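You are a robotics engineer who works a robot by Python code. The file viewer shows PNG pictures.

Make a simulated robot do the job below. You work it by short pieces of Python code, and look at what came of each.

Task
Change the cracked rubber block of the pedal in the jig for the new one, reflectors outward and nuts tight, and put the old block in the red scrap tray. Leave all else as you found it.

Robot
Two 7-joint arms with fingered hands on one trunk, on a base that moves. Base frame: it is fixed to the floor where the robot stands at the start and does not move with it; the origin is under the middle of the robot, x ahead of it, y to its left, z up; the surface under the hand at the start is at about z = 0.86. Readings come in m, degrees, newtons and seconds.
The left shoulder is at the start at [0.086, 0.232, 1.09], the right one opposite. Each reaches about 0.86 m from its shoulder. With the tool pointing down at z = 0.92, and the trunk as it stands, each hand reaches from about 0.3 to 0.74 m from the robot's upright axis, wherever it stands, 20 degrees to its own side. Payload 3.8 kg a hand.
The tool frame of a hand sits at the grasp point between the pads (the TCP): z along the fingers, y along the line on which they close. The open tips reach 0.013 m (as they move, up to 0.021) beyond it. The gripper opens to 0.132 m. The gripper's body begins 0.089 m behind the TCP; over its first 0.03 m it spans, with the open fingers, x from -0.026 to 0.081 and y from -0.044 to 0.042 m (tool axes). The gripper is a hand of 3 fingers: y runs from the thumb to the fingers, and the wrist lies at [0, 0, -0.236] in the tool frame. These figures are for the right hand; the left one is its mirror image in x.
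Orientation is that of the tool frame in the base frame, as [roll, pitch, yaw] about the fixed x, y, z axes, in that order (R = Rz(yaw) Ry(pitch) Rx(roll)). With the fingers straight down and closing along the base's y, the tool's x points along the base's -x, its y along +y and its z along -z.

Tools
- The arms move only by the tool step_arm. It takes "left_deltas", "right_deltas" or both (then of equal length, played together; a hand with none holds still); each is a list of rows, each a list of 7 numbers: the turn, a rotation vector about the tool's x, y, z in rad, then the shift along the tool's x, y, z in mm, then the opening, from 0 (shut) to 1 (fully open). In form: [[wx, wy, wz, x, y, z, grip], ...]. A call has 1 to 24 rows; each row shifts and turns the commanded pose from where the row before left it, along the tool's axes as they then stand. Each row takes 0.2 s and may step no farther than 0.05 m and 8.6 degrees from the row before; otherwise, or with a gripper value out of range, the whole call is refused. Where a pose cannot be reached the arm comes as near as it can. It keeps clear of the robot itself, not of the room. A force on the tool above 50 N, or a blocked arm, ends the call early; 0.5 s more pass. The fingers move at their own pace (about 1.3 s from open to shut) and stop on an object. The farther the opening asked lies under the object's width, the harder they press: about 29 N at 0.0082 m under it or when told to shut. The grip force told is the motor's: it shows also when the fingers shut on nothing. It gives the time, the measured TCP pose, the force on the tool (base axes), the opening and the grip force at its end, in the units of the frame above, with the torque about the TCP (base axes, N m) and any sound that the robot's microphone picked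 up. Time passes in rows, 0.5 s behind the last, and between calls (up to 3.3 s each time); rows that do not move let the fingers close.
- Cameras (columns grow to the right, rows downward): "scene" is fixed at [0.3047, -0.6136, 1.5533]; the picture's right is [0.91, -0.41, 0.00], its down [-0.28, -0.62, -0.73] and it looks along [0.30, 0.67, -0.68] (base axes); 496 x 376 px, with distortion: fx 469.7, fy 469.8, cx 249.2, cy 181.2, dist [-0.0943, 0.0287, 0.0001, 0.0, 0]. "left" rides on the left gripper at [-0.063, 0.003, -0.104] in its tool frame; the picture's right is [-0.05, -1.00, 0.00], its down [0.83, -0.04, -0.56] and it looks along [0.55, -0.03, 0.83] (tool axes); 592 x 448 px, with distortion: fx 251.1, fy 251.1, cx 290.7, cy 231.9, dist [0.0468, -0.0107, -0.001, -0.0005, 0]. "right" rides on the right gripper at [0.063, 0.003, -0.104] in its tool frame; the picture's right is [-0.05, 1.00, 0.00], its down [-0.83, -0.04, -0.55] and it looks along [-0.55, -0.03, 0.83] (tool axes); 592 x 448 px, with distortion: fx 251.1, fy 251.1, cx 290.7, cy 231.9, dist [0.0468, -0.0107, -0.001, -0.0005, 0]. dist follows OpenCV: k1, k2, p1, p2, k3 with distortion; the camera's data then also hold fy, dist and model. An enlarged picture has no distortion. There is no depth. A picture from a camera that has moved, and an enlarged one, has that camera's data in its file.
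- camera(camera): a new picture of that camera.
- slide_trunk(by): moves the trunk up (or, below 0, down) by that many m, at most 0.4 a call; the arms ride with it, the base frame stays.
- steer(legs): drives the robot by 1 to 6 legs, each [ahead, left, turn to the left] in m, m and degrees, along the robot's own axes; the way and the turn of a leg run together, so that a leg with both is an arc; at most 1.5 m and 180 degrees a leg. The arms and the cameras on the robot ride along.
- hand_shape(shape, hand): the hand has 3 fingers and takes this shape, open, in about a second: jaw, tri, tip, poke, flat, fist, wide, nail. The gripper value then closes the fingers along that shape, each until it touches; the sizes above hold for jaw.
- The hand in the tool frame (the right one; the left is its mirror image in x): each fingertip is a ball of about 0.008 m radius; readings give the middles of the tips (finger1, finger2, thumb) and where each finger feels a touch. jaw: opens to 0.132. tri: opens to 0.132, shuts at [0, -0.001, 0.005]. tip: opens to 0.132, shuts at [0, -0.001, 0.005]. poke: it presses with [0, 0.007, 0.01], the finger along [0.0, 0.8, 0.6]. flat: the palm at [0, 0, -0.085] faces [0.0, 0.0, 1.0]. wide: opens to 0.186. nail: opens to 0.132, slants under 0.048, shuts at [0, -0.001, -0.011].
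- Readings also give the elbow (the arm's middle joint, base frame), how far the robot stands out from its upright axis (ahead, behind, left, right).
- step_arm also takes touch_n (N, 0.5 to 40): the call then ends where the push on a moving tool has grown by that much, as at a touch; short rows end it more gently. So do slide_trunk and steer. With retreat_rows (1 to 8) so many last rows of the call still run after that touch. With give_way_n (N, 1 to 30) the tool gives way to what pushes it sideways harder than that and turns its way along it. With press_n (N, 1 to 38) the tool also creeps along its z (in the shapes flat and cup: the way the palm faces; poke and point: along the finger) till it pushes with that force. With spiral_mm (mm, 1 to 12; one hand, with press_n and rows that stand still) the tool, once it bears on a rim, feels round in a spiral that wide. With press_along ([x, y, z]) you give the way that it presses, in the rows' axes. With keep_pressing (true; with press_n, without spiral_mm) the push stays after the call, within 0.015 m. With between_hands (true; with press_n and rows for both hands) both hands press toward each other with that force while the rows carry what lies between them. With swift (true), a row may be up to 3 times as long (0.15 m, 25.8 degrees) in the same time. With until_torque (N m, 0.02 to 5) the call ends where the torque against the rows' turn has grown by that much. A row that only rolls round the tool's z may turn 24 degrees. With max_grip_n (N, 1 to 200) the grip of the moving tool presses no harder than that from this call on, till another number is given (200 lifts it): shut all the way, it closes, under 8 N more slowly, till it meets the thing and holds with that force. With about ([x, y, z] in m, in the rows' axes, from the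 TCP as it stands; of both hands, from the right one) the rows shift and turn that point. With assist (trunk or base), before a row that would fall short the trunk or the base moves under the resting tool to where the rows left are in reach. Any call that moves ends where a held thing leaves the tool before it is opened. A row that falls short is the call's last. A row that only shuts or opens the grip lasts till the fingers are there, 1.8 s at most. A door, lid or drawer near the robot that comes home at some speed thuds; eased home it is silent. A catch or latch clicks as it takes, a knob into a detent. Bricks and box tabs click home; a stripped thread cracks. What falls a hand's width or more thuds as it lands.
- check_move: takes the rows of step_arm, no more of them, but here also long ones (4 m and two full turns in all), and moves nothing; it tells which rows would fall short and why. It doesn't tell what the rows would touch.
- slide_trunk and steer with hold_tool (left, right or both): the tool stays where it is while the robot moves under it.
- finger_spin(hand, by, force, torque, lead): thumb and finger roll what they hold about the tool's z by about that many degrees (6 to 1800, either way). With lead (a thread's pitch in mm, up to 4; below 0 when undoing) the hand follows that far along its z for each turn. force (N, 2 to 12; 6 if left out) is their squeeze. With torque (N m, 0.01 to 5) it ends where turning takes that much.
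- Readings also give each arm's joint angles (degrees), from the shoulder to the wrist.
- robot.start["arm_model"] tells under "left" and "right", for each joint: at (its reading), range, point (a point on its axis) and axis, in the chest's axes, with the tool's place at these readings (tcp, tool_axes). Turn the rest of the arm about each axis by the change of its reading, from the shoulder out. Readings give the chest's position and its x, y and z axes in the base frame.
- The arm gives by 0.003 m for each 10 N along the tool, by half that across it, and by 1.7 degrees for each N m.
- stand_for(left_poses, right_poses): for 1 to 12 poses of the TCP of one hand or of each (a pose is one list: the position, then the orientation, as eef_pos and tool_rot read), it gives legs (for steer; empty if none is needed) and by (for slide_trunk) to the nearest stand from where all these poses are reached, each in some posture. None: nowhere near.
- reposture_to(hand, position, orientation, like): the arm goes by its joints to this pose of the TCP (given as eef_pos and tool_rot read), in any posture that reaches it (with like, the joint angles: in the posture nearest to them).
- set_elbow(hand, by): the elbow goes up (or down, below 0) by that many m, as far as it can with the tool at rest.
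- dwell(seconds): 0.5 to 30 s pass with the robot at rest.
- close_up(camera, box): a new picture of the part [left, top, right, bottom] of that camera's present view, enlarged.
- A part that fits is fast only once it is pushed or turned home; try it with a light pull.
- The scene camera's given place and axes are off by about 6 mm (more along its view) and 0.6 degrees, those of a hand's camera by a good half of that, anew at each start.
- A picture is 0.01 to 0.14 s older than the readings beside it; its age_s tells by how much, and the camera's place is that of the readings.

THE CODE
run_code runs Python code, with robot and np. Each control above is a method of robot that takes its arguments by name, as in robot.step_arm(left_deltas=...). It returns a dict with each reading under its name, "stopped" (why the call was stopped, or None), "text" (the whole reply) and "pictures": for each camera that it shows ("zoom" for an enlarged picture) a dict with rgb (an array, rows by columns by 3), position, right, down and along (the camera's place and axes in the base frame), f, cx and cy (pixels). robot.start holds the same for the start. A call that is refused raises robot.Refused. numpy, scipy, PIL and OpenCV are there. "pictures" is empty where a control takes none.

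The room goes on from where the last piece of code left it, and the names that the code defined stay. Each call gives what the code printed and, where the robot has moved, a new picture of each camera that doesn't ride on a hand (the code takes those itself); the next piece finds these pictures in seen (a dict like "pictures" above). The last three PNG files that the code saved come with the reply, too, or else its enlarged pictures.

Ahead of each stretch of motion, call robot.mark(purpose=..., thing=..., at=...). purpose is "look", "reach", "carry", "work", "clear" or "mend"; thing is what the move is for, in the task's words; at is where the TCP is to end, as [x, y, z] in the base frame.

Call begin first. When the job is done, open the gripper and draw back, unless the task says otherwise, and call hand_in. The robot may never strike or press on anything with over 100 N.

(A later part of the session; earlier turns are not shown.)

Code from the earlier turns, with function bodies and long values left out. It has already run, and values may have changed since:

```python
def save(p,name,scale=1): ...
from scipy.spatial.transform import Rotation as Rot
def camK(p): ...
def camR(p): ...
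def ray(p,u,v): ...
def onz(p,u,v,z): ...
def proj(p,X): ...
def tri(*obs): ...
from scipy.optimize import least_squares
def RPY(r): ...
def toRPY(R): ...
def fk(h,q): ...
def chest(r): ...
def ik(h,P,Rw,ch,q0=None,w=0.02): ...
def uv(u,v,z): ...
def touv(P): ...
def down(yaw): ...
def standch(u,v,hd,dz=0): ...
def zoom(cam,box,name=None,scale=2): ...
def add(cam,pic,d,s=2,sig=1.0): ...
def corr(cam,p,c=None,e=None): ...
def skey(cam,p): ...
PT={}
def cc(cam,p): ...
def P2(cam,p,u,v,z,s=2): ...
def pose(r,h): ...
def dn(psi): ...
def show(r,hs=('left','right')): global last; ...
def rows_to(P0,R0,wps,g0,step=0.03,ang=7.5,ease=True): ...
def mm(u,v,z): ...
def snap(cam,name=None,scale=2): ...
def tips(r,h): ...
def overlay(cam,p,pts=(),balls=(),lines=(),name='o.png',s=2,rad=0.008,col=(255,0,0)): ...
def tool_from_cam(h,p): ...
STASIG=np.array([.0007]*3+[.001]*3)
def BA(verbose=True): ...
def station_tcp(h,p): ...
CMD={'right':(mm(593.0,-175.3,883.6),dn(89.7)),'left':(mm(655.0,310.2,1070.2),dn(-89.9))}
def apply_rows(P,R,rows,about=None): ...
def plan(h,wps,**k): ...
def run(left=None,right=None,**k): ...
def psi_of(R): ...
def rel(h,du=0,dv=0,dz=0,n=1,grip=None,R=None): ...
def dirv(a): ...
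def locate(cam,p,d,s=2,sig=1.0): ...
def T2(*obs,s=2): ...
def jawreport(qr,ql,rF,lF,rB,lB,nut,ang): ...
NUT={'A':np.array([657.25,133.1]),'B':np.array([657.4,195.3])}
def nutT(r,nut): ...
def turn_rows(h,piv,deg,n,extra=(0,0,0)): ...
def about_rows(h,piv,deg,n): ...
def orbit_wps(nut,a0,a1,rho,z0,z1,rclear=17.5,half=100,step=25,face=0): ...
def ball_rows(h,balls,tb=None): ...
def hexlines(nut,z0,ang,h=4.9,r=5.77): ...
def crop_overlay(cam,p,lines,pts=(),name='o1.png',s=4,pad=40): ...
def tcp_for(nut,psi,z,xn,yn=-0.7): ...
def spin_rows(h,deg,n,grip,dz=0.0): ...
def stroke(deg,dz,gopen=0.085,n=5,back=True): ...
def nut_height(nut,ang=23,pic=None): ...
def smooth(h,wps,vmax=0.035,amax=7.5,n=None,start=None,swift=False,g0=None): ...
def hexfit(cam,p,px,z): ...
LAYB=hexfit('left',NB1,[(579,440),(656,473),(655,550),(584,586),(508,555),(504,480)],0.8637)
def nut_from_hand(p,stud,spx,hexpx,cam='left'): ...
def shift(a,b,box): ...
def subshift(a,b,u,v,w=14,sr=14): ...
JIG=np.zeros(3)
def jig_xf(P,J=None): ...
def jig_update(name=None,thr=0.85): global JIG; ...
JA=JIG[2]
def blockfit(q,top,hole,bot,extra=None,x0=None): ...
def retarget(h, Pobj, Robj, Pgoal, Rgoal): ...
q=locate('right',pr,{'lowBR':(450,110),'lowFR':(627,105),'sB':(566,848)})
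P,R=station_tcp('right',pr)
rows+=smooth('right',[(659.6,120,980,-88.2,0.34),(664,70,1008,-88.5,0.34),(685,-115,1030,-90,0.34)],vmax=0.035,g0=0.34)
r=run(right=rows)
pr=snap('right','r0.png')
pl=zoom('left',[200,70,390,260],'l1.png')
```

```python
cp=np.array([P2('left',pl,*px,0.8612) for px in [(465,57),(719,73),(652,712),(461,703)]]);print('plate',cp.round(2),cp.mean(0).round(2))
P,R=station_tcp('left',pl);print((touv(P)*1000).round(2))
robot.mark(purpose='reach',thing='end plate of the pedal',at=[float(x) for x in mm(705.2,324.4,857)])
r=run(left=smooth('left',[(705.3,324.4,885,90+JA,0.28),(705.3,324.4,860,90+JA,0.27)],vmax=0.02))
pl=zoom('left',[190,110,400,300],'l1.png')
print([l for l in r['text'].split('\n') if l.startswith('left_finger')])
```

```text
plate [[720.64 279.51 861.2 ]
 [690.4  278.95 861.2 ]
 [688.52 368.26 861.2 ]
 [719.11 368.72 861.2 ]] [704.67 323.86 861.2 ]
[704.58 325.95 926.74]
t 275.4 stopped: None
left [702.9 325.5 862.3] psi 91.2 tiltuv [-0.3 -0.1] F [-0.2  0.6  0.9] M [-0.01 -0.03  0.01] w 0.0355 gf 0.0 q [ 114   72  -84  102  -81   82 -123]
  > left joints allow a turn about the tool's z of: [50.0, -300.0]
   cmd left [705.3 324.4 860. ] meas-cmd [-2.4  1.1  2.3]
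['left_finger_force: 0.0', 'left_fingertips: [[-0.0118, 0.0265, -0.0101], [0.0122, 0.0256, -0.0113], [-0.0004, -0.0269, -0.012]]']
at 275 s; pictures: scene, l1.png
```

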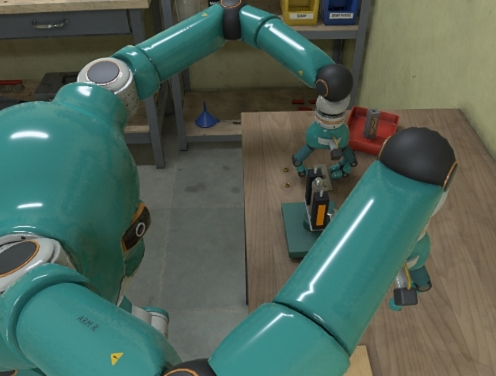

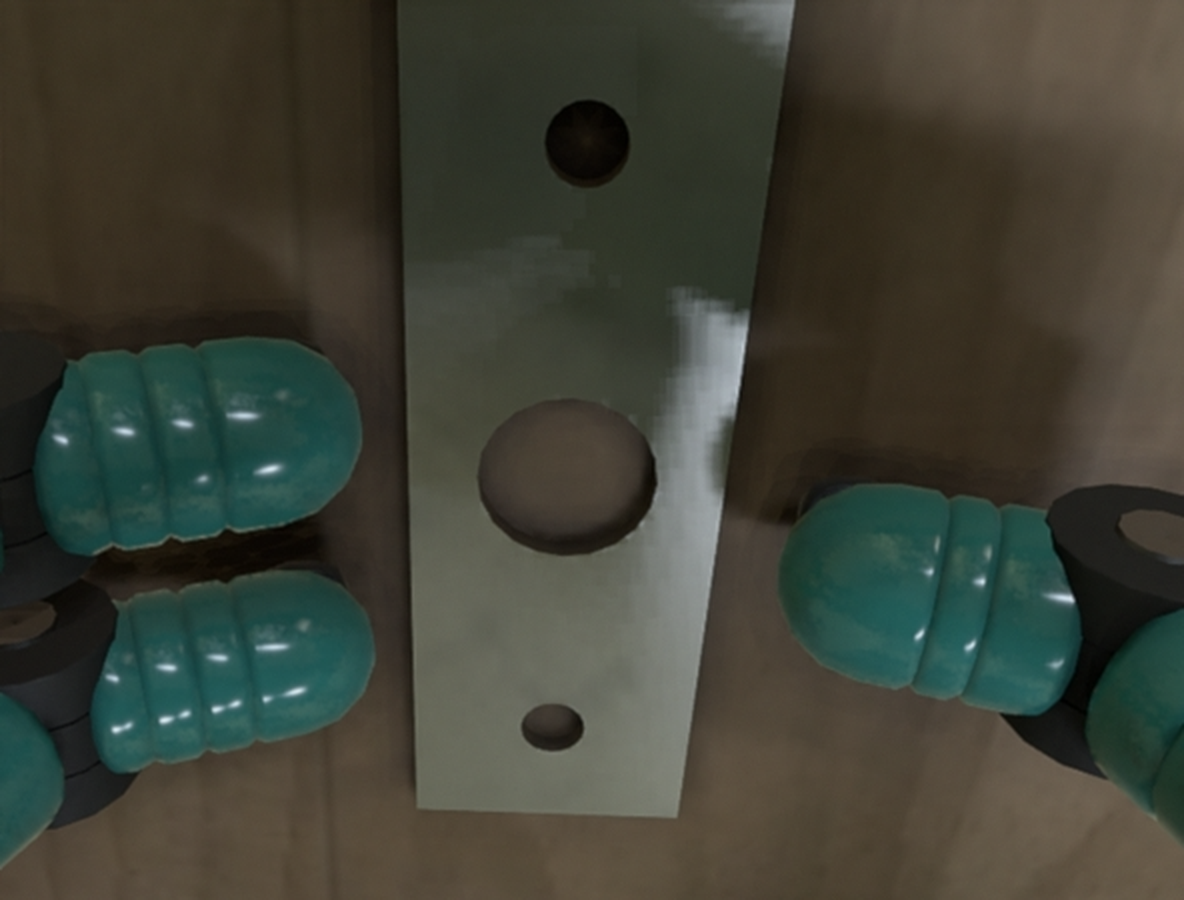

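```python
r=run(left=rel('left',du=1.3,dv=-0.8,dz=-3,n=1,grip=0.26)+rel('left',n=3,grip=0.26)+[[0]*6+[0.0]],press_n=3,max_grip_n=6)
pl=zoom('left',[190,110,400,300],'l1.png')
print([l for l in r['text'].split('\n') if l.startswith('left_finger')])
```

```text
t 276.9 stopped: None
left [705.4 323.3 857.7] psi 91.2 tiltuv [-0.1 -0.2] F [ 0.7 -1.9  4.7] M [0.02 0.01 0.01] w 0.0241 gf 3.7 q [ 114   71  -84  102  -81   82 -123]
  > left_mean force: [0.05, -0.14, 2.72]
  > left_touch: [[-0.0111, 0.014, -0.0052], [0.0123, 0.0144, -0.0044], [0.0004, -0.0175, -0.0044]]
  > right_mean force: [-0.02, -0.26, -0.13]
  > left joints allow a turn about the tool's z of: [50.0, -300.0]
['left_finger_force: 3.7', 'left_fingertips: [[-0.0114, 0.0192, -0.0095], [0.0116, 0.0194, -0.0113], [-0.0002, -0.0223, -0.011]]']
at 277 s; pictures: scene, l1.png
```

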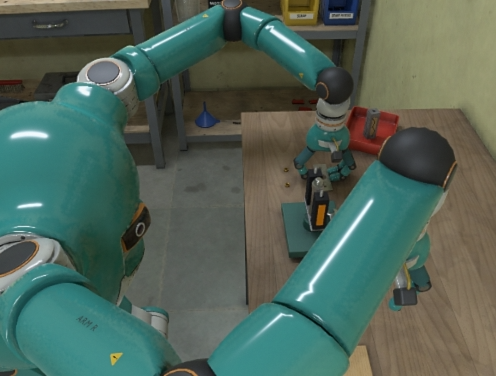

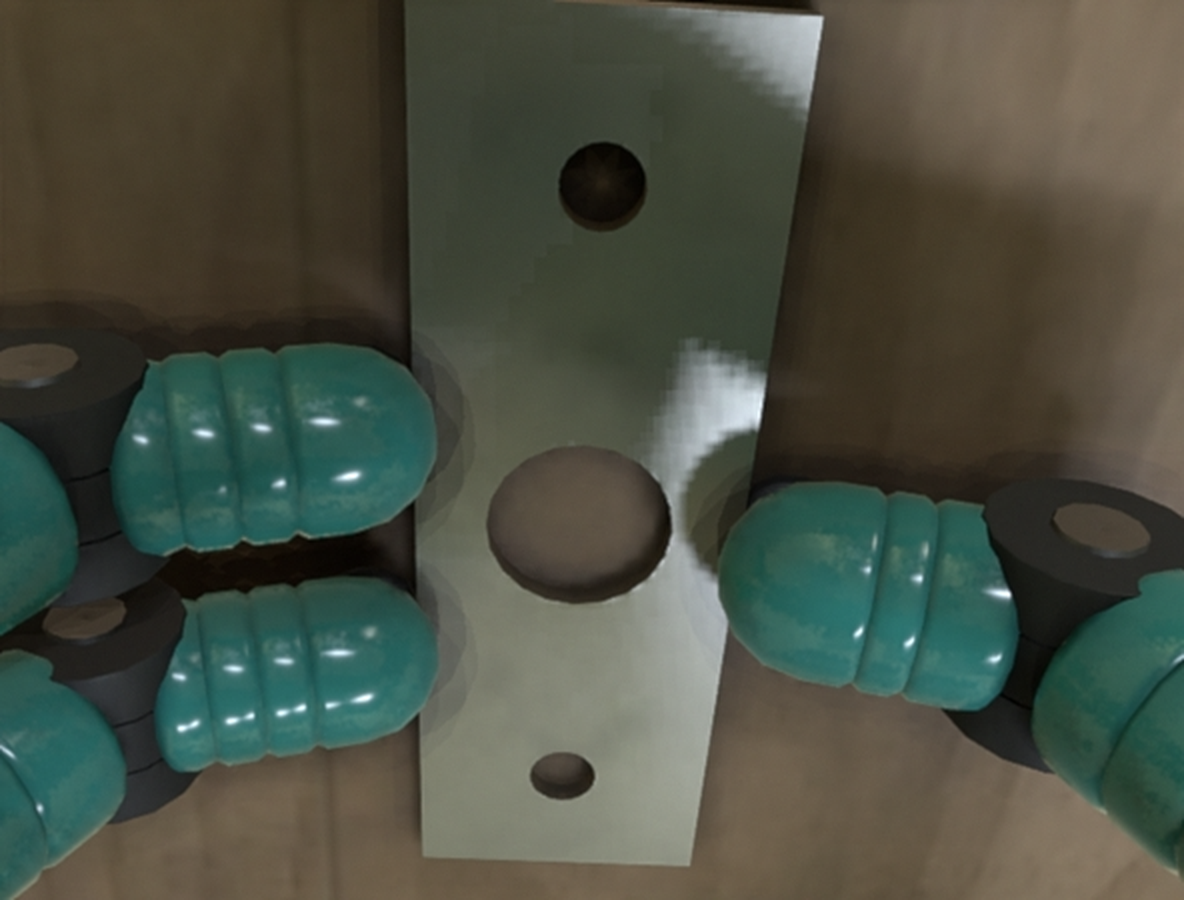

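```python
CMD['left']=(mm(705.4,323.6,857.2),dn(90+JA))
CEN=(NUT['A']+NUT['B'])/2
robot.mark(purpose='carry',thing='end plate of the pedal',at=[float(x) for x in mm(CEN[0]+1,CEN[1],986)])
r=run(left=rel('left',dz=16,n=3,grip=0.0),max_grip_n=8)
print([l for l in r['text'].split('\n') if l.startswith('left_finger')])
pl=zoom('left',[190,110,400,300],'l1.png')
ok=r['left_gripper_width']>0.018
if ok:
    rows=smooth('left',[(703,320,935,90+JA,0.0),(686,272,1008,90+JA,0.0),(663,185,1014,90+JA,0.0),(CEN[0]+1.3,CEN[1],1005,90+JA,0.0)],vmax=0.032)
    print(len(rows))
    r=run(left=rows)
    pl2=zoom('left',[190,100,400,300],'l2.png')
    ps2=zoom('scene',[290,155,345,205],'s2.png')
```

```text
t 277.9 stopped: None
left [705.  323.3 871.5] psi 91.2 tiltuv [-0.2 -0.2] F [ 0.1 -0.6 -0.3] M [-0.01 -0.01  0.01] w 0.0217 gf 8.3 q [ 115   72  -83  102  -80   83 -123]
  > left_touch: [[-0.01, 0.0126, -0.0041], [0.0123, 0.0128, -0.0037], [-0.0014, -0.0161, -0.0033]]
  > left joints allow a turn about the tool's z of: [50.0, -300.0]
   cmd left [705.4 323.6 873.2] meas-cmd [-0.4 -0.3 -1.7]
['left_finger_force: 8.3', 'left_fingertips: [[-0.0127, 0.0178, -0.0109], [0.0122, 0.0179, -0.0104], [-0.0002, -0.0223, -0.011]]']
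12
t 280.8 stopped: None
left [ 660.3  165.1 1003.7] psi 91.3 tiltuv [-0.2 -0.1] F [-0.2  1.  -0.5] M [-0.03 -0.01 -0.01] w 0.0214 gf 7.9 q [ 132   52  -77   96  -69   95 -104]
  > left_touch: [[-0.0105, 0.0131, -0.0036], [0.0115, 0.0126, -0.0034], [-0.0014, -0.018, -0.0033]]
  > left joints allow a turn about the tool's z of: [70.0, -300.0]
   cmd left [ 660.   164.2 1005. ] meas-cmd [ 0.3  0.9 -1.3]
at 281 s; pictures: scene, l1.png, l2.png, s2.png
```

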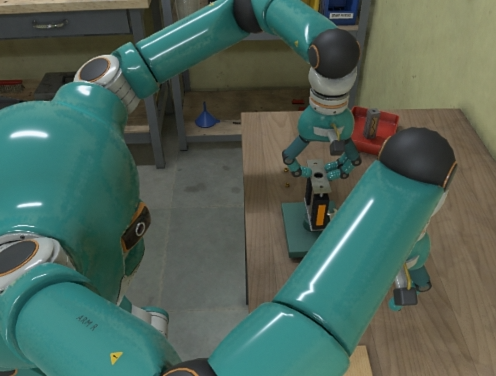

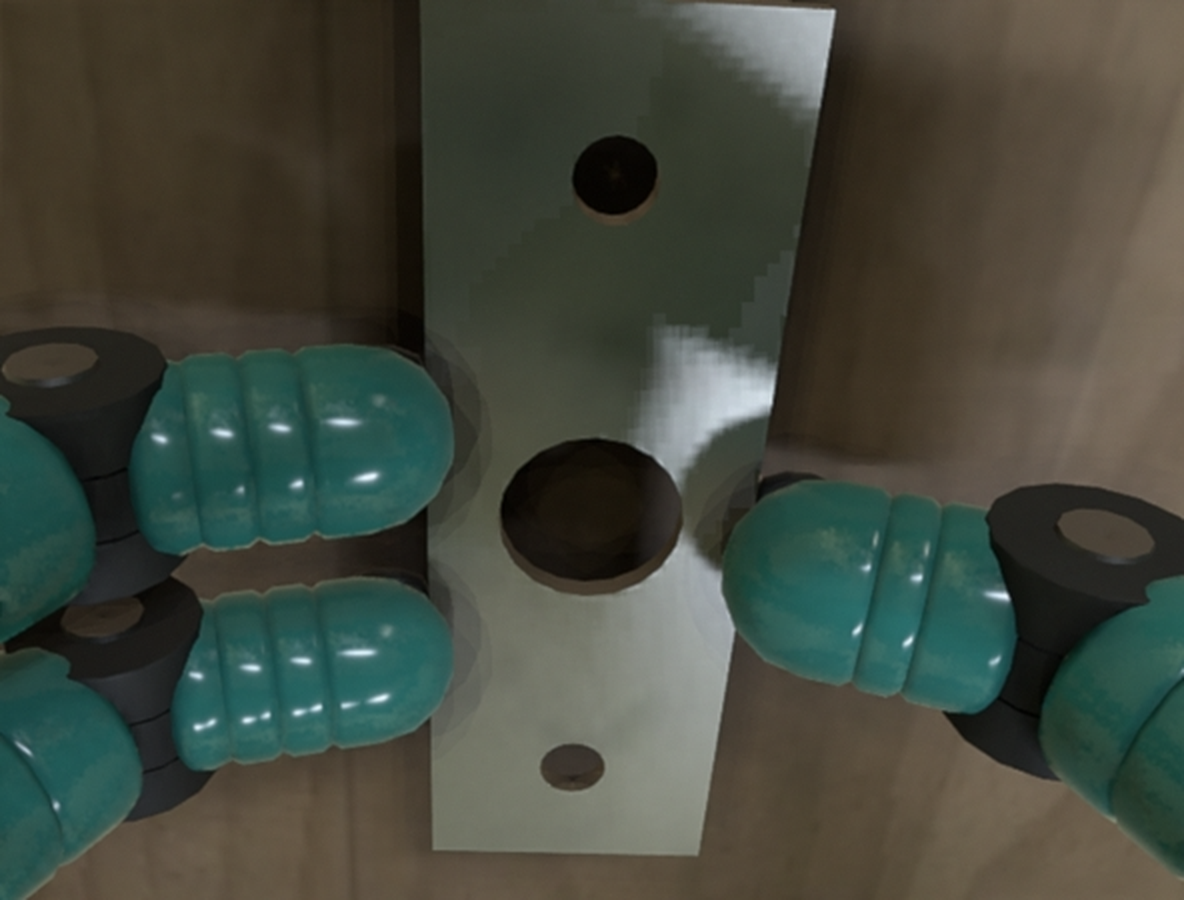

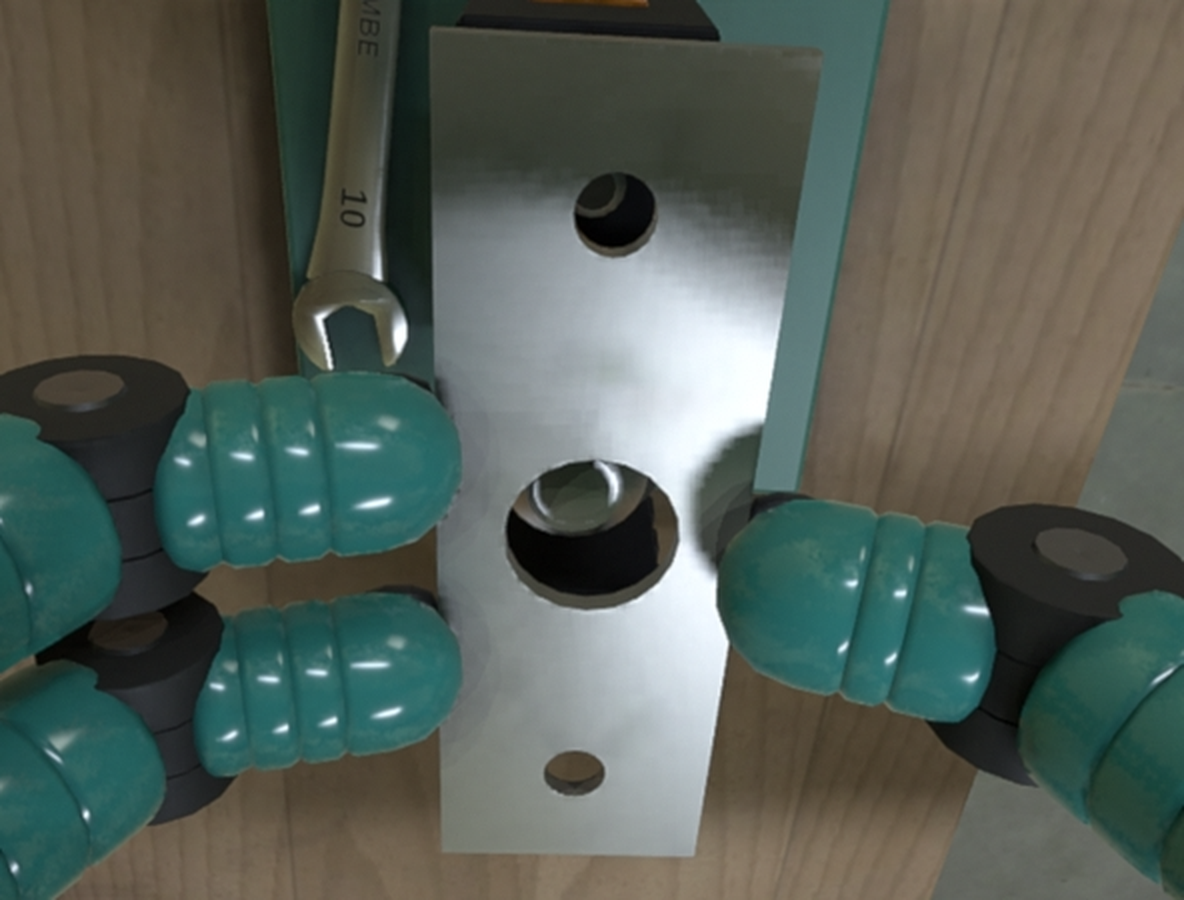

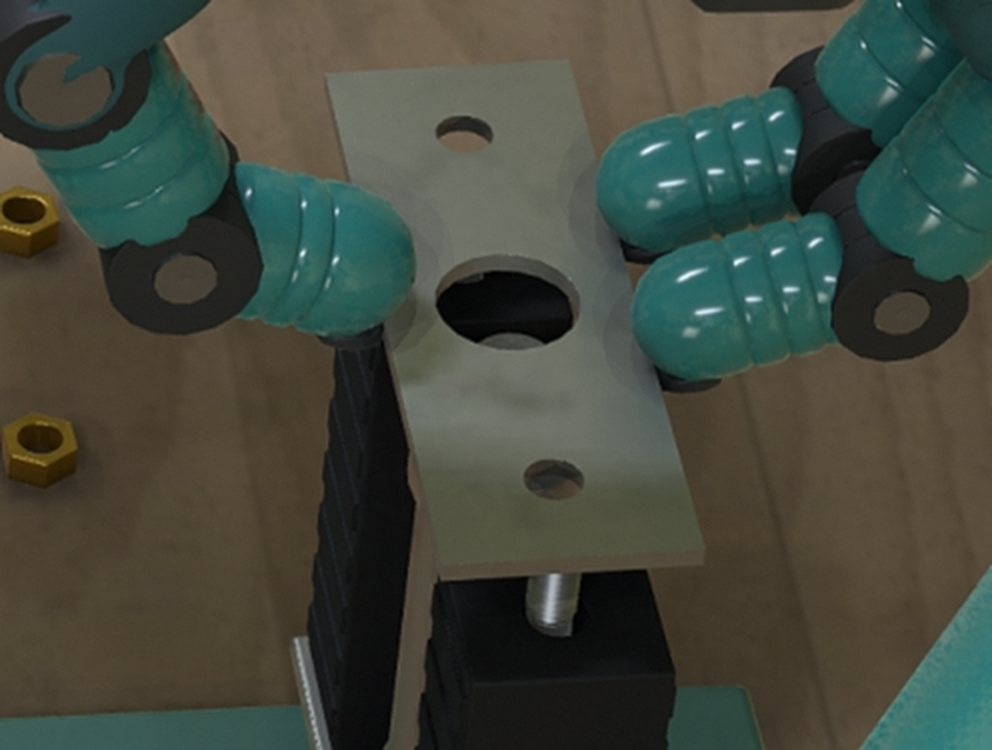

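```python
q=locate('left',pl2,{'sA':(599,196),'dome':(577,489)});qs=cc('scene',ps2)
P,R=station_tcp('left',pl2);print('true tcp',(touv(P)*1000).round(2),psi_of(R))
pts={'A':((615,214),(554,479)),'C':((592,535),(508,302)),'B':((574,773),(464,134)),'BR':((430,27),(704,549)),'FR':((822,48),(439,564)),'FL':((695,856),(327,74)),'BL':((441,852),(569,59))}
X={}
for k,(a,b) in pts.items():
    X[k],e=T2((q,*a),(qs,*b));print(k,X[k].round(2),e)
print(NUT)
print('centre',np.mean([X[k] for k in X],0).round(2),'target',CEN.round(2),'angle',np.degrees(np.arctan2(*(X['B']-X['A'])[[1,0]])),90+JIG[2])
```

```text
locate left 1.95 [-0.98 -1.41  0.68]
true tcp [ 659.02  163.92 1004.14] 91.27807902159952
A [ 658.04  132.44 1009.45] [0.22, 0.22]
C [ 657.39  163.4  1009.21] [0.27, 0.27]
B [ 656.88  196.12 1007.7 ] [0.17, 0.17]
BR [ 673.09  119.51 1010.02] [0.23, 0.23]
FR [ 643.19  119.16 1009.06] [0.49, 0.49]
FL [ 641.53  207.76 1008.39] [0.02, 0.02]
BL [ 672.04  210.89 1006.84] [0.12, 0.12]
{'A': array([659.3709, 133.1543]), 'B': array([658.1122, 195.3417])}
centre [ 657.45  164.19 1008.67] target [658.74 164.25] angle 91.0480102569797 91.29772883486518
at 281 s; pictures: none, as the robot has not moved
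```

```python
PLOC={'A':(0,-31.1),'C':(0,0),'B':(0,31.1),'BR':(15,-44.1),'FR':(-15,-44.1),'FL':(-15,44.1),'BL':(15,44.1)}
def platefit(pl,pts,qs,refs):
    def T(x): return Rot.from_euler('xyz',x[3:6],degrees=True).as_matrix()
    def f(x):
        q=corr('left',pl,None,x[6:12]);Rm=T(x);e=[]
        for k,(a,b) in pts.items():
            Xp=mm(*(x[:3]+Rm@np.r_[PLOC[k],0]))
            if a: e+=list((proj(q,[Xp])[0]+.5)*2-.5-a)
            if b: e+=list((proj(qs,[Xp])[0]+.5)*2-.5-b)
        for k,a in refs.items(): e+=list(((proj(q,[PT[k]])[0]+.5)*2-.5-a)*0.7)
        return np.r_[np.array(e)/1.5,x[6:12]/STASIG]
    s=least_squares(f,np.r_[CEN,1008,0,0,1,np.zeros(6)],x_scale=np.r_[np.ones(6),np.ones(6)*1e-3])
    print(s.x[:6].round(2),(s.x[6:9]*1000).round(2),'res',(np.abs(s.fun[:-6])*1.5).max().round(1),s.fun[-10:].round(1));return s.x
x=platefit(pl2,pts,qs,{'sA':(599,196),'dome':(577,489)})
x=platefit(pl2,pts,qs,{'sA':(599,196)})
print(CEN,JIG[2])
```

```text
[ 657.21  163.59 1009.25   -0.2    -1.28    1.09] [-1.24 -1.03  0.65] res 4.5 [-2.3 -3.  -0.9  1.  -1.8 -1.5  0.9 -0.5  0.3  0.1]
[ 657.17  163.46 1009.36   -0.22   -1.28    1.09] [-1.32 -1.12  0.71] res 3.9 [ 0.4 -0.1 -2.6 -2.5 -1.9 -1.6  1.  -0.5  0.3  0.1]
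[658.7415 164.248 ] 1.297728834865178
at 281 s; pictures: none, as the robot has not moved
```

```python
rows=rel('left',du=1.5,dv=0.7,dz=-3,n=2,grip=0.0)+rel('left',dz=-19,n=10,grip=0.0)
r=run(left=rows,touch_n=2.5)
print([l for l in r['text'].split('\n') if l.startswith('left_finger')])
pl2=zoom('left',[190,100,400,300],'l2.png')
ps2=zoom('scene',[290,160,345,205],'s2.png')
```

```text
t 282.4 stopped: stopped in row 6 (left hand): the force on the tool changed by as much as was asked; the commanded pose now lies on the row's line, as far along as the tool got
left [661.7 166.8 997.8] psi 91.2 tiltuv [-0.2 -0.1] F [-0.4 -0.5  0.2] M [-0.   -0.02  0.01] w 0.0218 gf 8.1 q [ 132   53  -78   96  -69   94 -105]
  > left_touch: [[-0.0108, 0.0128, -0.0027], [0.0114, 0.0135, -0.003], [-0.0003, -0.0166, -0.0031]]
  > left joints allow a turn about the tool's z of: [70.0, -300.0]
  > stopped in row 6 (left hand): the force on the tool changed by as much as was asked; the commanded pose now lies on the row's line, as far along as the tool got
['left_finger_force: 8.1', 'left_fingertips: [[-0.0127, 0.0178, -0.0109], [0.0122, 0.0179, -0.0104], [-0.0001, -0.0216, -0.012]]']
at 282 s; pictures: scene, l2.png, s2.png
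```

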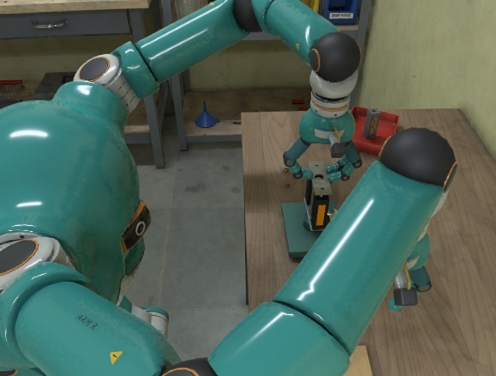

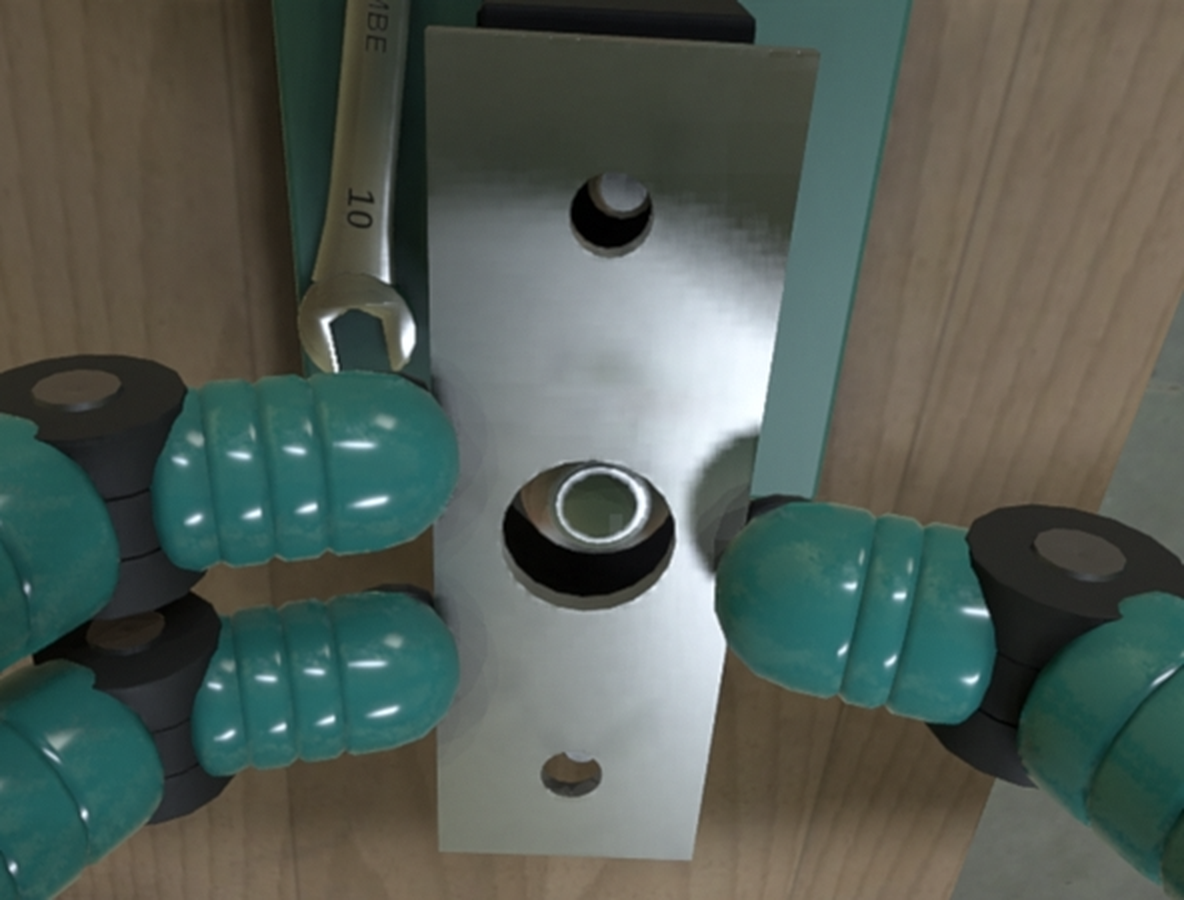

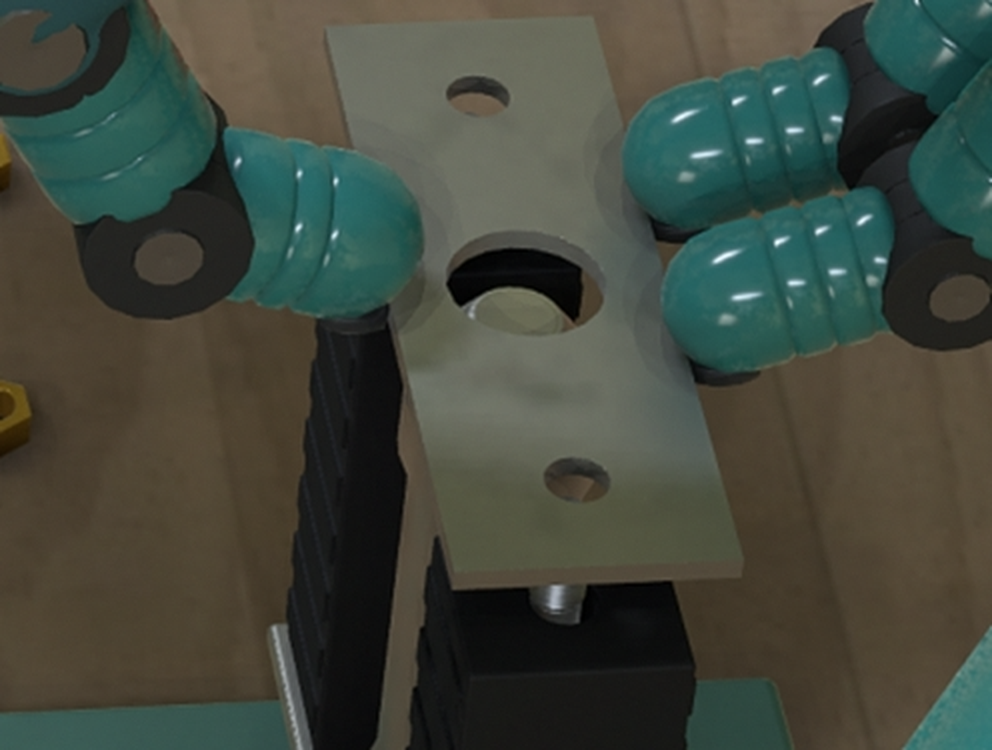

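```python
qs=cc('scene',ps2)
pts={'A':((611,214),(577,480)),'C':((589,535),(525,283)),'B':((571,775),(478,96)),'BR':((425,26),(743,561)),'FR':((819,50),(453,573)),'FL':((692,860),(326,26)),'BL':((439,851),(594,16))}
x=platefit(pl2,pts,qs,{'sA':(621,193),'dome':(601,507)})
print(CEN,JIG[2], touv(CMD['left'][0])*1000)
```

```text
[ 659.8   165.27 1003.3    -0.05    0.31    1.01] [-2.54 -0.23  0.73] res 2.5 [ 0.9 -1.2 -0.9  0.2 -3.6 -0.3  1.  -0.1  0.5  0.3]
[658.7415 164.248 ] 1.297728834865178 [661.6982 166.7718 997.8   ]
at 282 s; pictures: none, as the robot has not moved
```

```python
rows=rel('left',du=-1.15,dv=-1.1,dz=0,n=1,grip=0.0)+rel('left',dz=-3,n=3,grip=0.0)+rel('left',dz=-12.5,n=7,grip=0.0)
r=run(left=rows,touch_n=3)
print([l for l in r['text'].split('\n') if l.startswith('left_finger')])
pl2=zoom('left',[190,100,400,300],'l2.png')
ps2=zoom('scene',[290,160,345,205],'s2.png')
```

```text
t 285.3 stopped: stopped in row 11 (left hand): the force on the tool changed by as much as was asked; the commanded pose now lies on the row's line, as far along as the tool got
left [660.3 164.7 987.2] psi 91.2 tiltuv [-0.2 -0.1] F [ 0.6 -0.5  0.1] M [-0.   -0.04 -0.01] w 0.022 gf 8.1 q [ 130   53  -78   98  -70   93 -104]
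  > left_touch: [[-0.0107, 0.0137, -0.0029], [0.0117, 0.0138, -0.0041], [-0.0005, -0.0174, -0.0033]]
  > left joints allow a turn about the tool's z of: [70.0, -300.0]
  > stopped in row 11 (left hand): the force on the tool changed by as much as was asked; the commanded pose now lies on the row's line, as far along as the tool got
['left_finger_force: 8.1', 'left_fingertips: [[-0.0127, 0.0178, -0.0109], [0.0122, 0.0179, -0.0104], [-0.0001, -0.0216, -0.012]]']
at 285 s; pictures: scene, l2.png, s2.png
```

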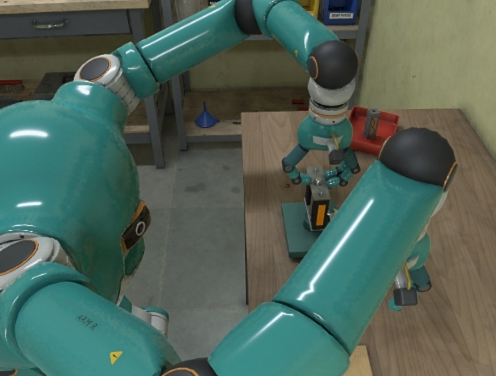

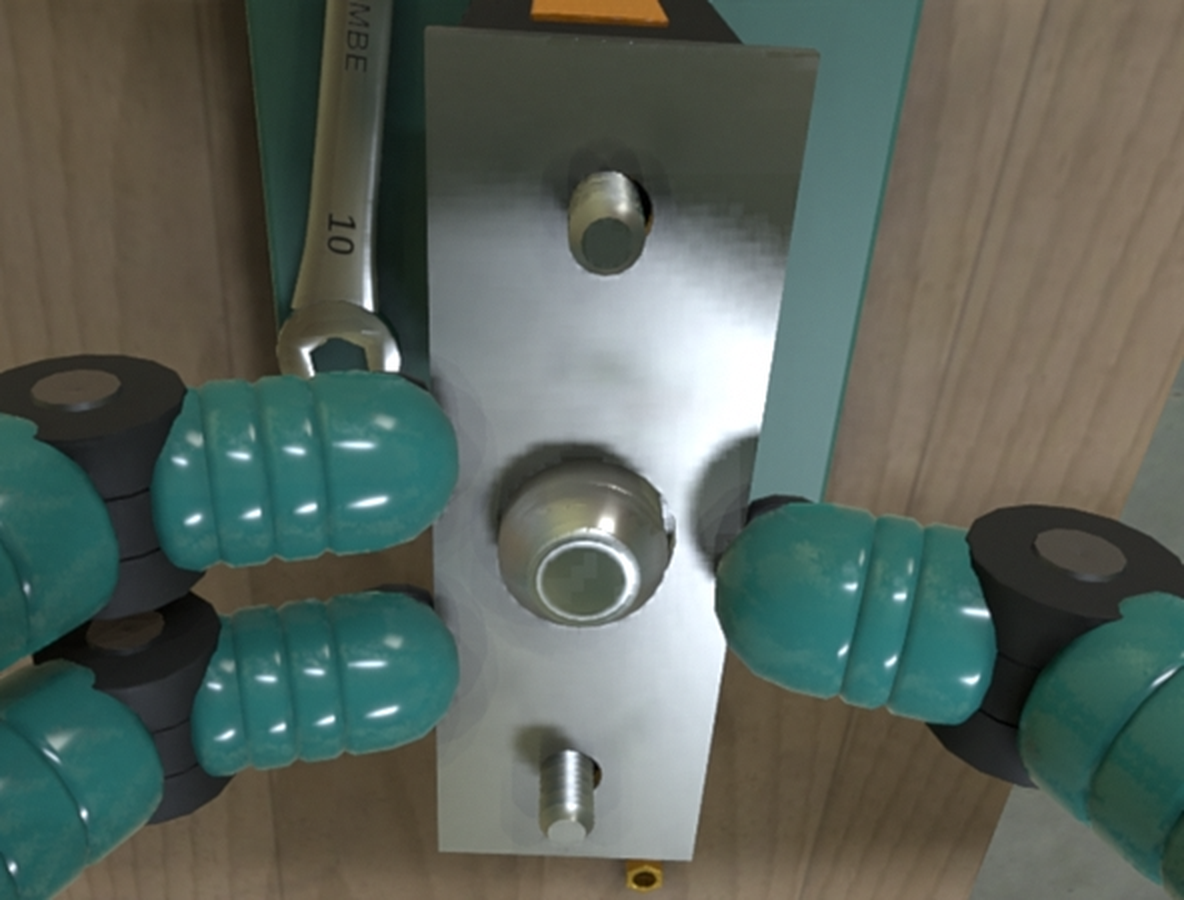

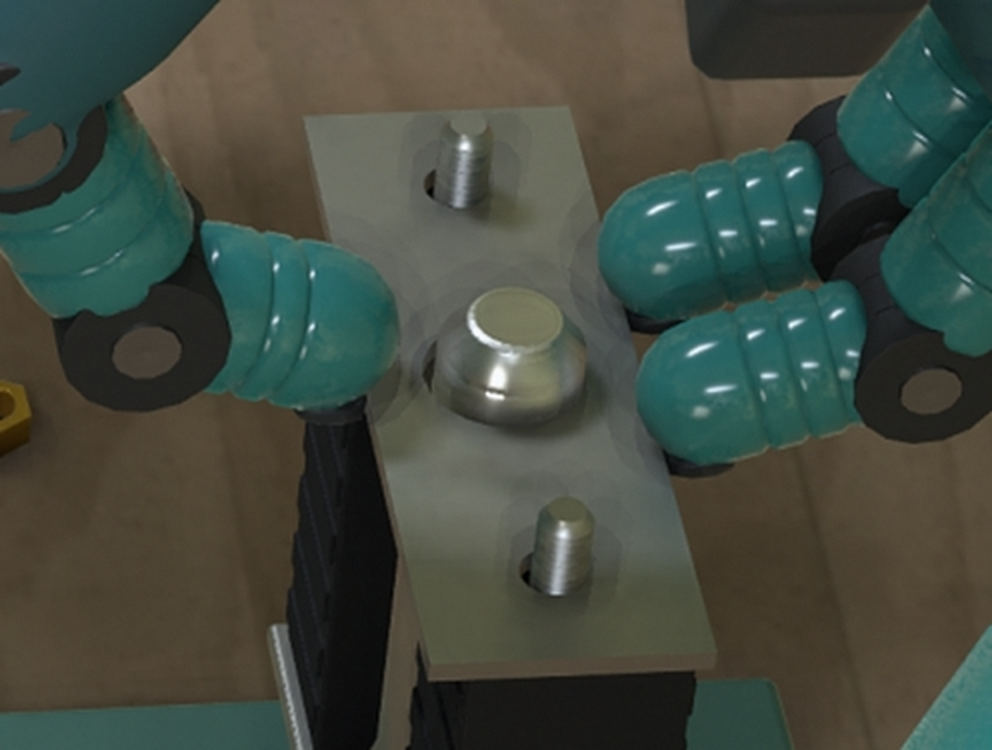

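```python
CMD['left']=(mm(660.3,164.6,986.5),dn(90+JA))
robot.mark(purpose='clear',thing='end plate of the pedal',at=[float(x) for x in mm(660.3,164.6,1012)])
r=run(left=rel('left',dz=-0.5,n=1,grip=0.27)+rel('left',n=1,grip=0.27)+rel('left',dz=24,n=3,grip=0.27))
pl2=zoom('left',[190,90,400,300],'l2.png')
XN=-6.2
t=touv(tcp_for(LAYB[0],95,866,XN))*1000
robot.mark(purpose='reach',thing='nut of the sound block',at=[float(x) for x in mm(t[0],t[1],857)])
rows=smooth('left',[(655,200,1018,92,0.22),(632,285,1000,94,0.15),(t[0]+1.2,t[1],920,95,0.1),(t[0]+1.2,t[1],866,95,0.1)],vmax=0.032)
print(len(rows),t)
r=run(left=rows)
pl=zoom('left',[230,150,360,280],'l1.png')
ps2=zoom('scene',[290,160,345,205],'s2.png')
```

```text
t 287.5 stopped: None
left [ 659.7  165.6 1008.8] psi 91.2 tiltuv [-0.2 -0.2] F [-0.2 -0.1 -0.1] M [ 0.   -0.03  0.01] w 0.0354 gf 0.1 q [ 132   52  -77   96  -68   96 -104]
  > left joints allow a turn about the tool's z of: [70.0, -300.0]
   cmd left [ 660.3  164.6 1010. ] meas-cmd [-0.6  1.  -1.2]
12 [622.657  307.8332 866.    ]
t 290.3 stopped: None
left [622.9 308.2 864.1] psi 95.0 tiltuv [-0.1 -0.1] F [-0.1  1.  -0.3] M [0.   0.04 0.02] w 0.0142 gf 0.1 q [ 113   77  -82  121  -82   82 -106]
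  > left joints allow a turn about the tool's z of: [60.0, -280.0]
   cmd left [623.9 307.8 866. ] meas-cmd [-0.9  0.3 -1.9]
at 290 s; pictures: scene, l2.png, l1.png, s2.png
```

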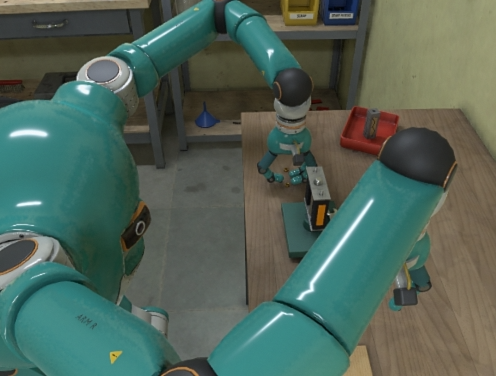

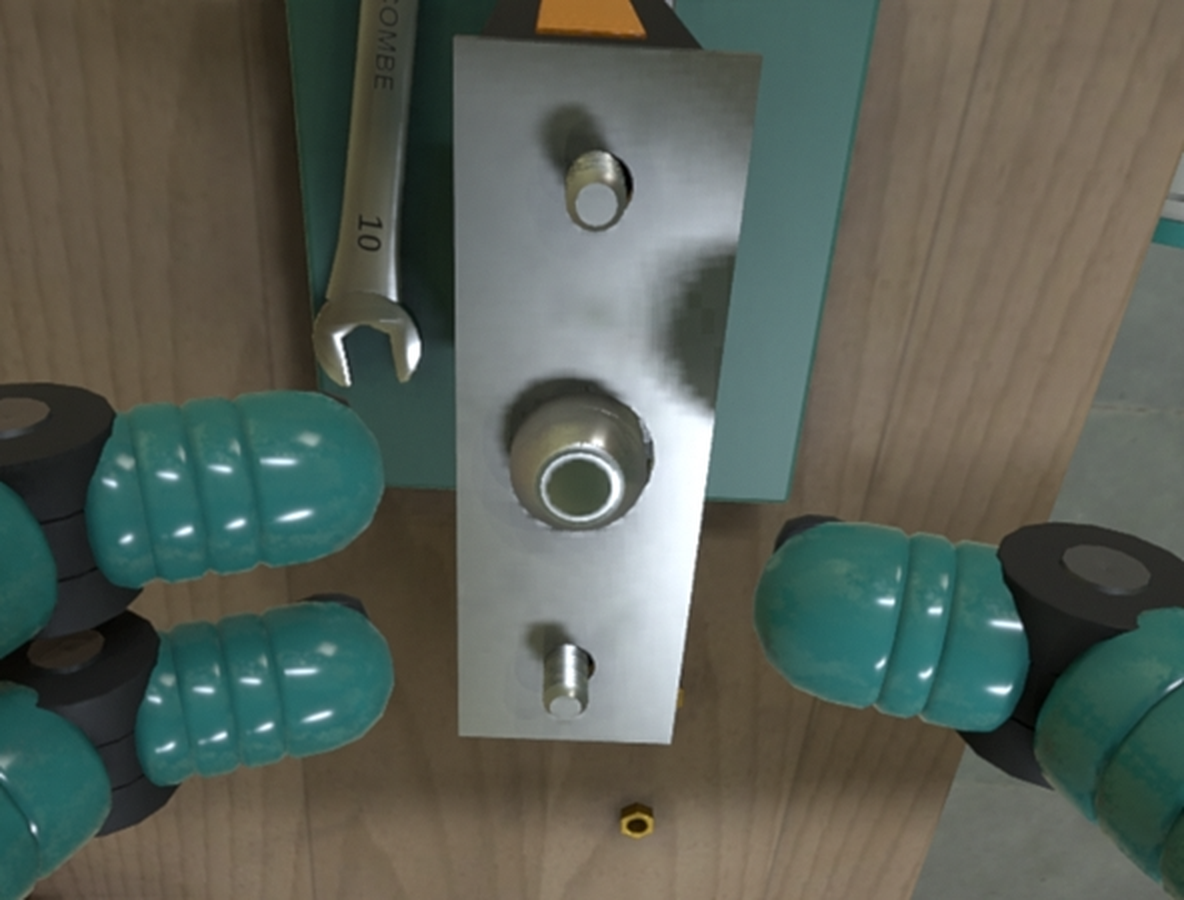

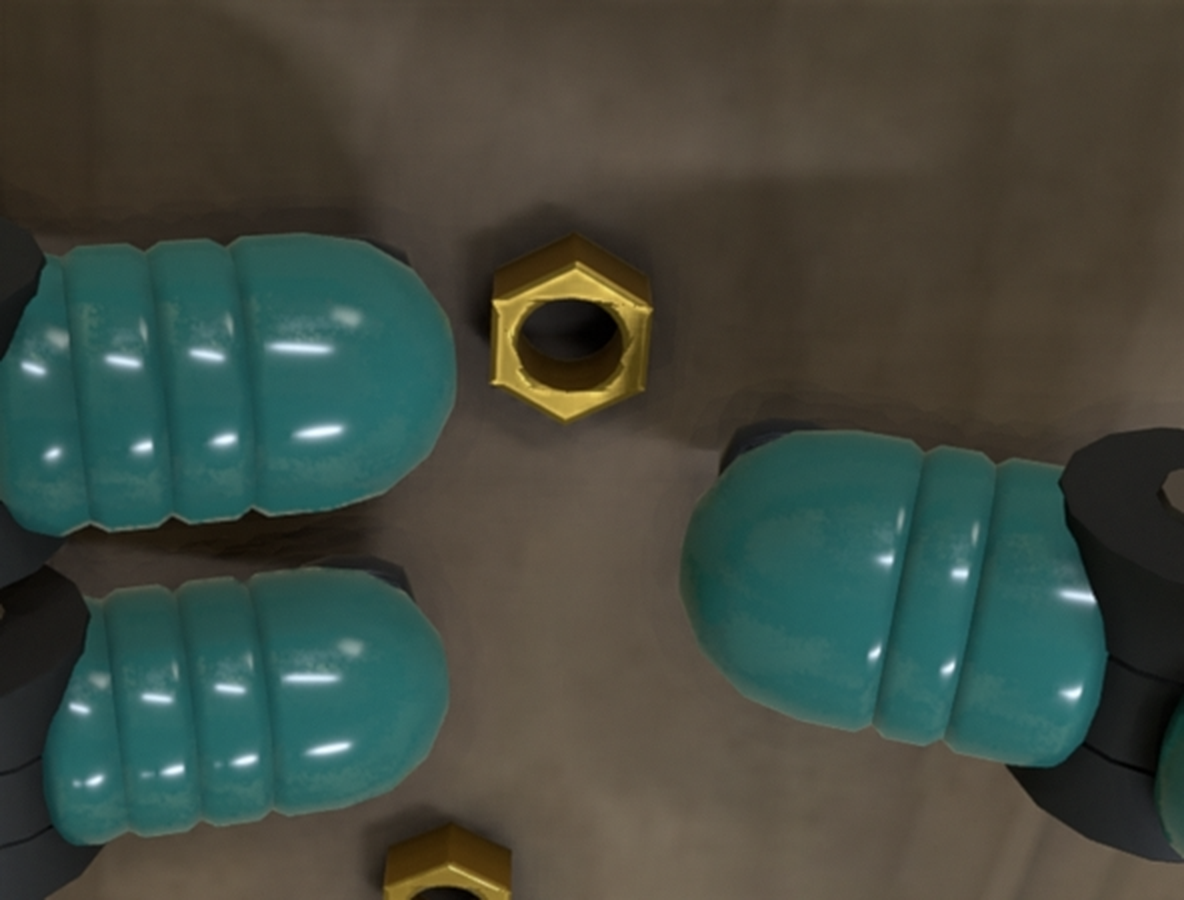

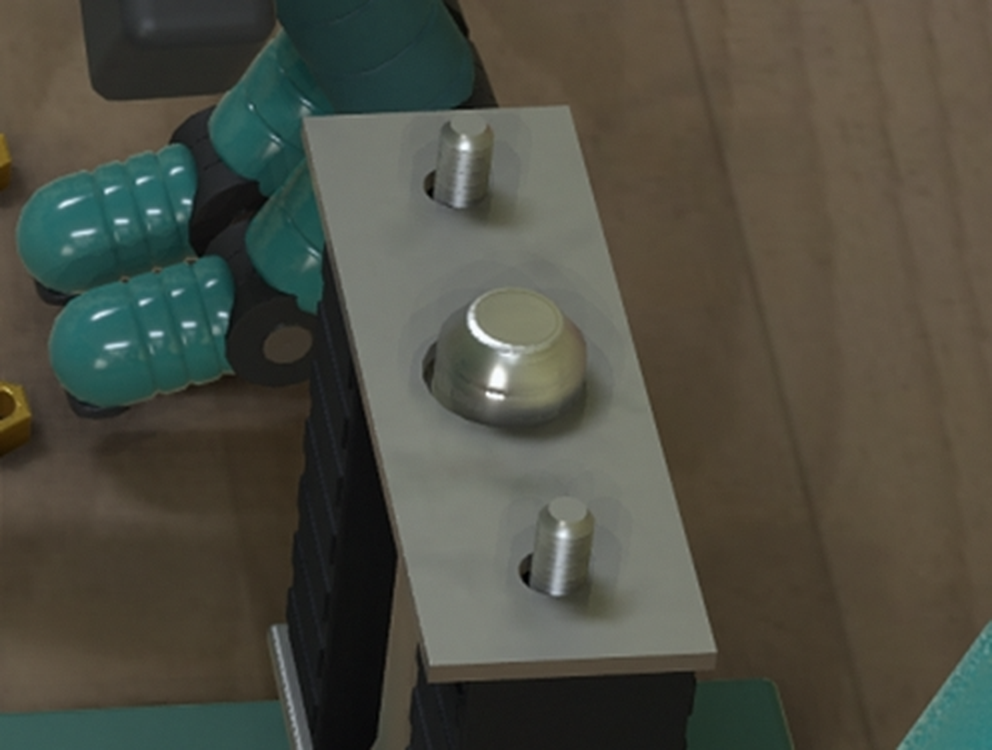

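```python
def nut_in_tool(p,px,z,h='left'):
    c,a=hexfit(h,p,px,z/1000);P,R=station_tcp(h,p)
    t=R.T@(mm(*c,z)-P)*1000;print('tcp',(touv(P)*1000).round(2),'psi',round(psi_of(R),2),'nut in tool',t.round(2));return t,a
t,a=nut_in_tool(pl,[(577,263),(652,308),(645,390),(566,423),(492,385),(493,303)],863.6)
# for comparison: nut A as it was held on the other side
print(r['left_fingertips'])
```

```text
hex centre [623.68 302.45] angle 35.3 r [5.84 5.84 5.84 5.67 5.87 5.85]
tcp [622.96 309.03 865.19] psi 95.07 nut in tool [-6.61  0.15  1.61]
[[-0.0114, 0.0147, -0.0116], [0.0127, 0.0148, -0.0108], [-0.0005, -0.0162, -0.0118]]
at 290 s; pictures: none, as the robot has not moved
```

```python
r=run(left=[[0,0,0,-0.3,0.7,4.0,0.09],[0,0,0,0,0,1.5,0.085]]+[[0]*6+[0.085]]*3+[[0]*6+[0.0]],press_n=3,max_grip_n=6)
print([l for l in r['text'].split('\n') if l.startswith('left_finger')])
pl=zoom('left',[230,150,360,280],'l1.png')
```

```text
t 292.0 stopped: None
left [624.1 307.8 858. ] psi 95.0 tiltuv [ 0.  -0.2] F [0.7 1.8 3.8] M [ 0.01 -0.02 -0.01] w 0.0032 gf 2.3 q [ 112   76  -82  121  -83   81 -105]
  > left_mean force: [0.16, 0.22, 2.93]
  > left_touch: [[-0.0112, 0.0077, -0.0049], [0.0113, 0.0076, -0.0028], [-0.0036, -0.0082, -0.0028]]
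  > right_mean force: [-0.01, 0.16, 0.11]
  > left joints allow a turn about the tool's z of: [60.0, -280.0]
['left_finger_force: 2.3', 'left_fingertips: [[-0.0121, 0.0107, -0.0095], [0.0122, 0.0076, -0.0107], [0.0008, -0.0108, -0.0121]]']
at 292 s; pictures: scene, l1.png
```

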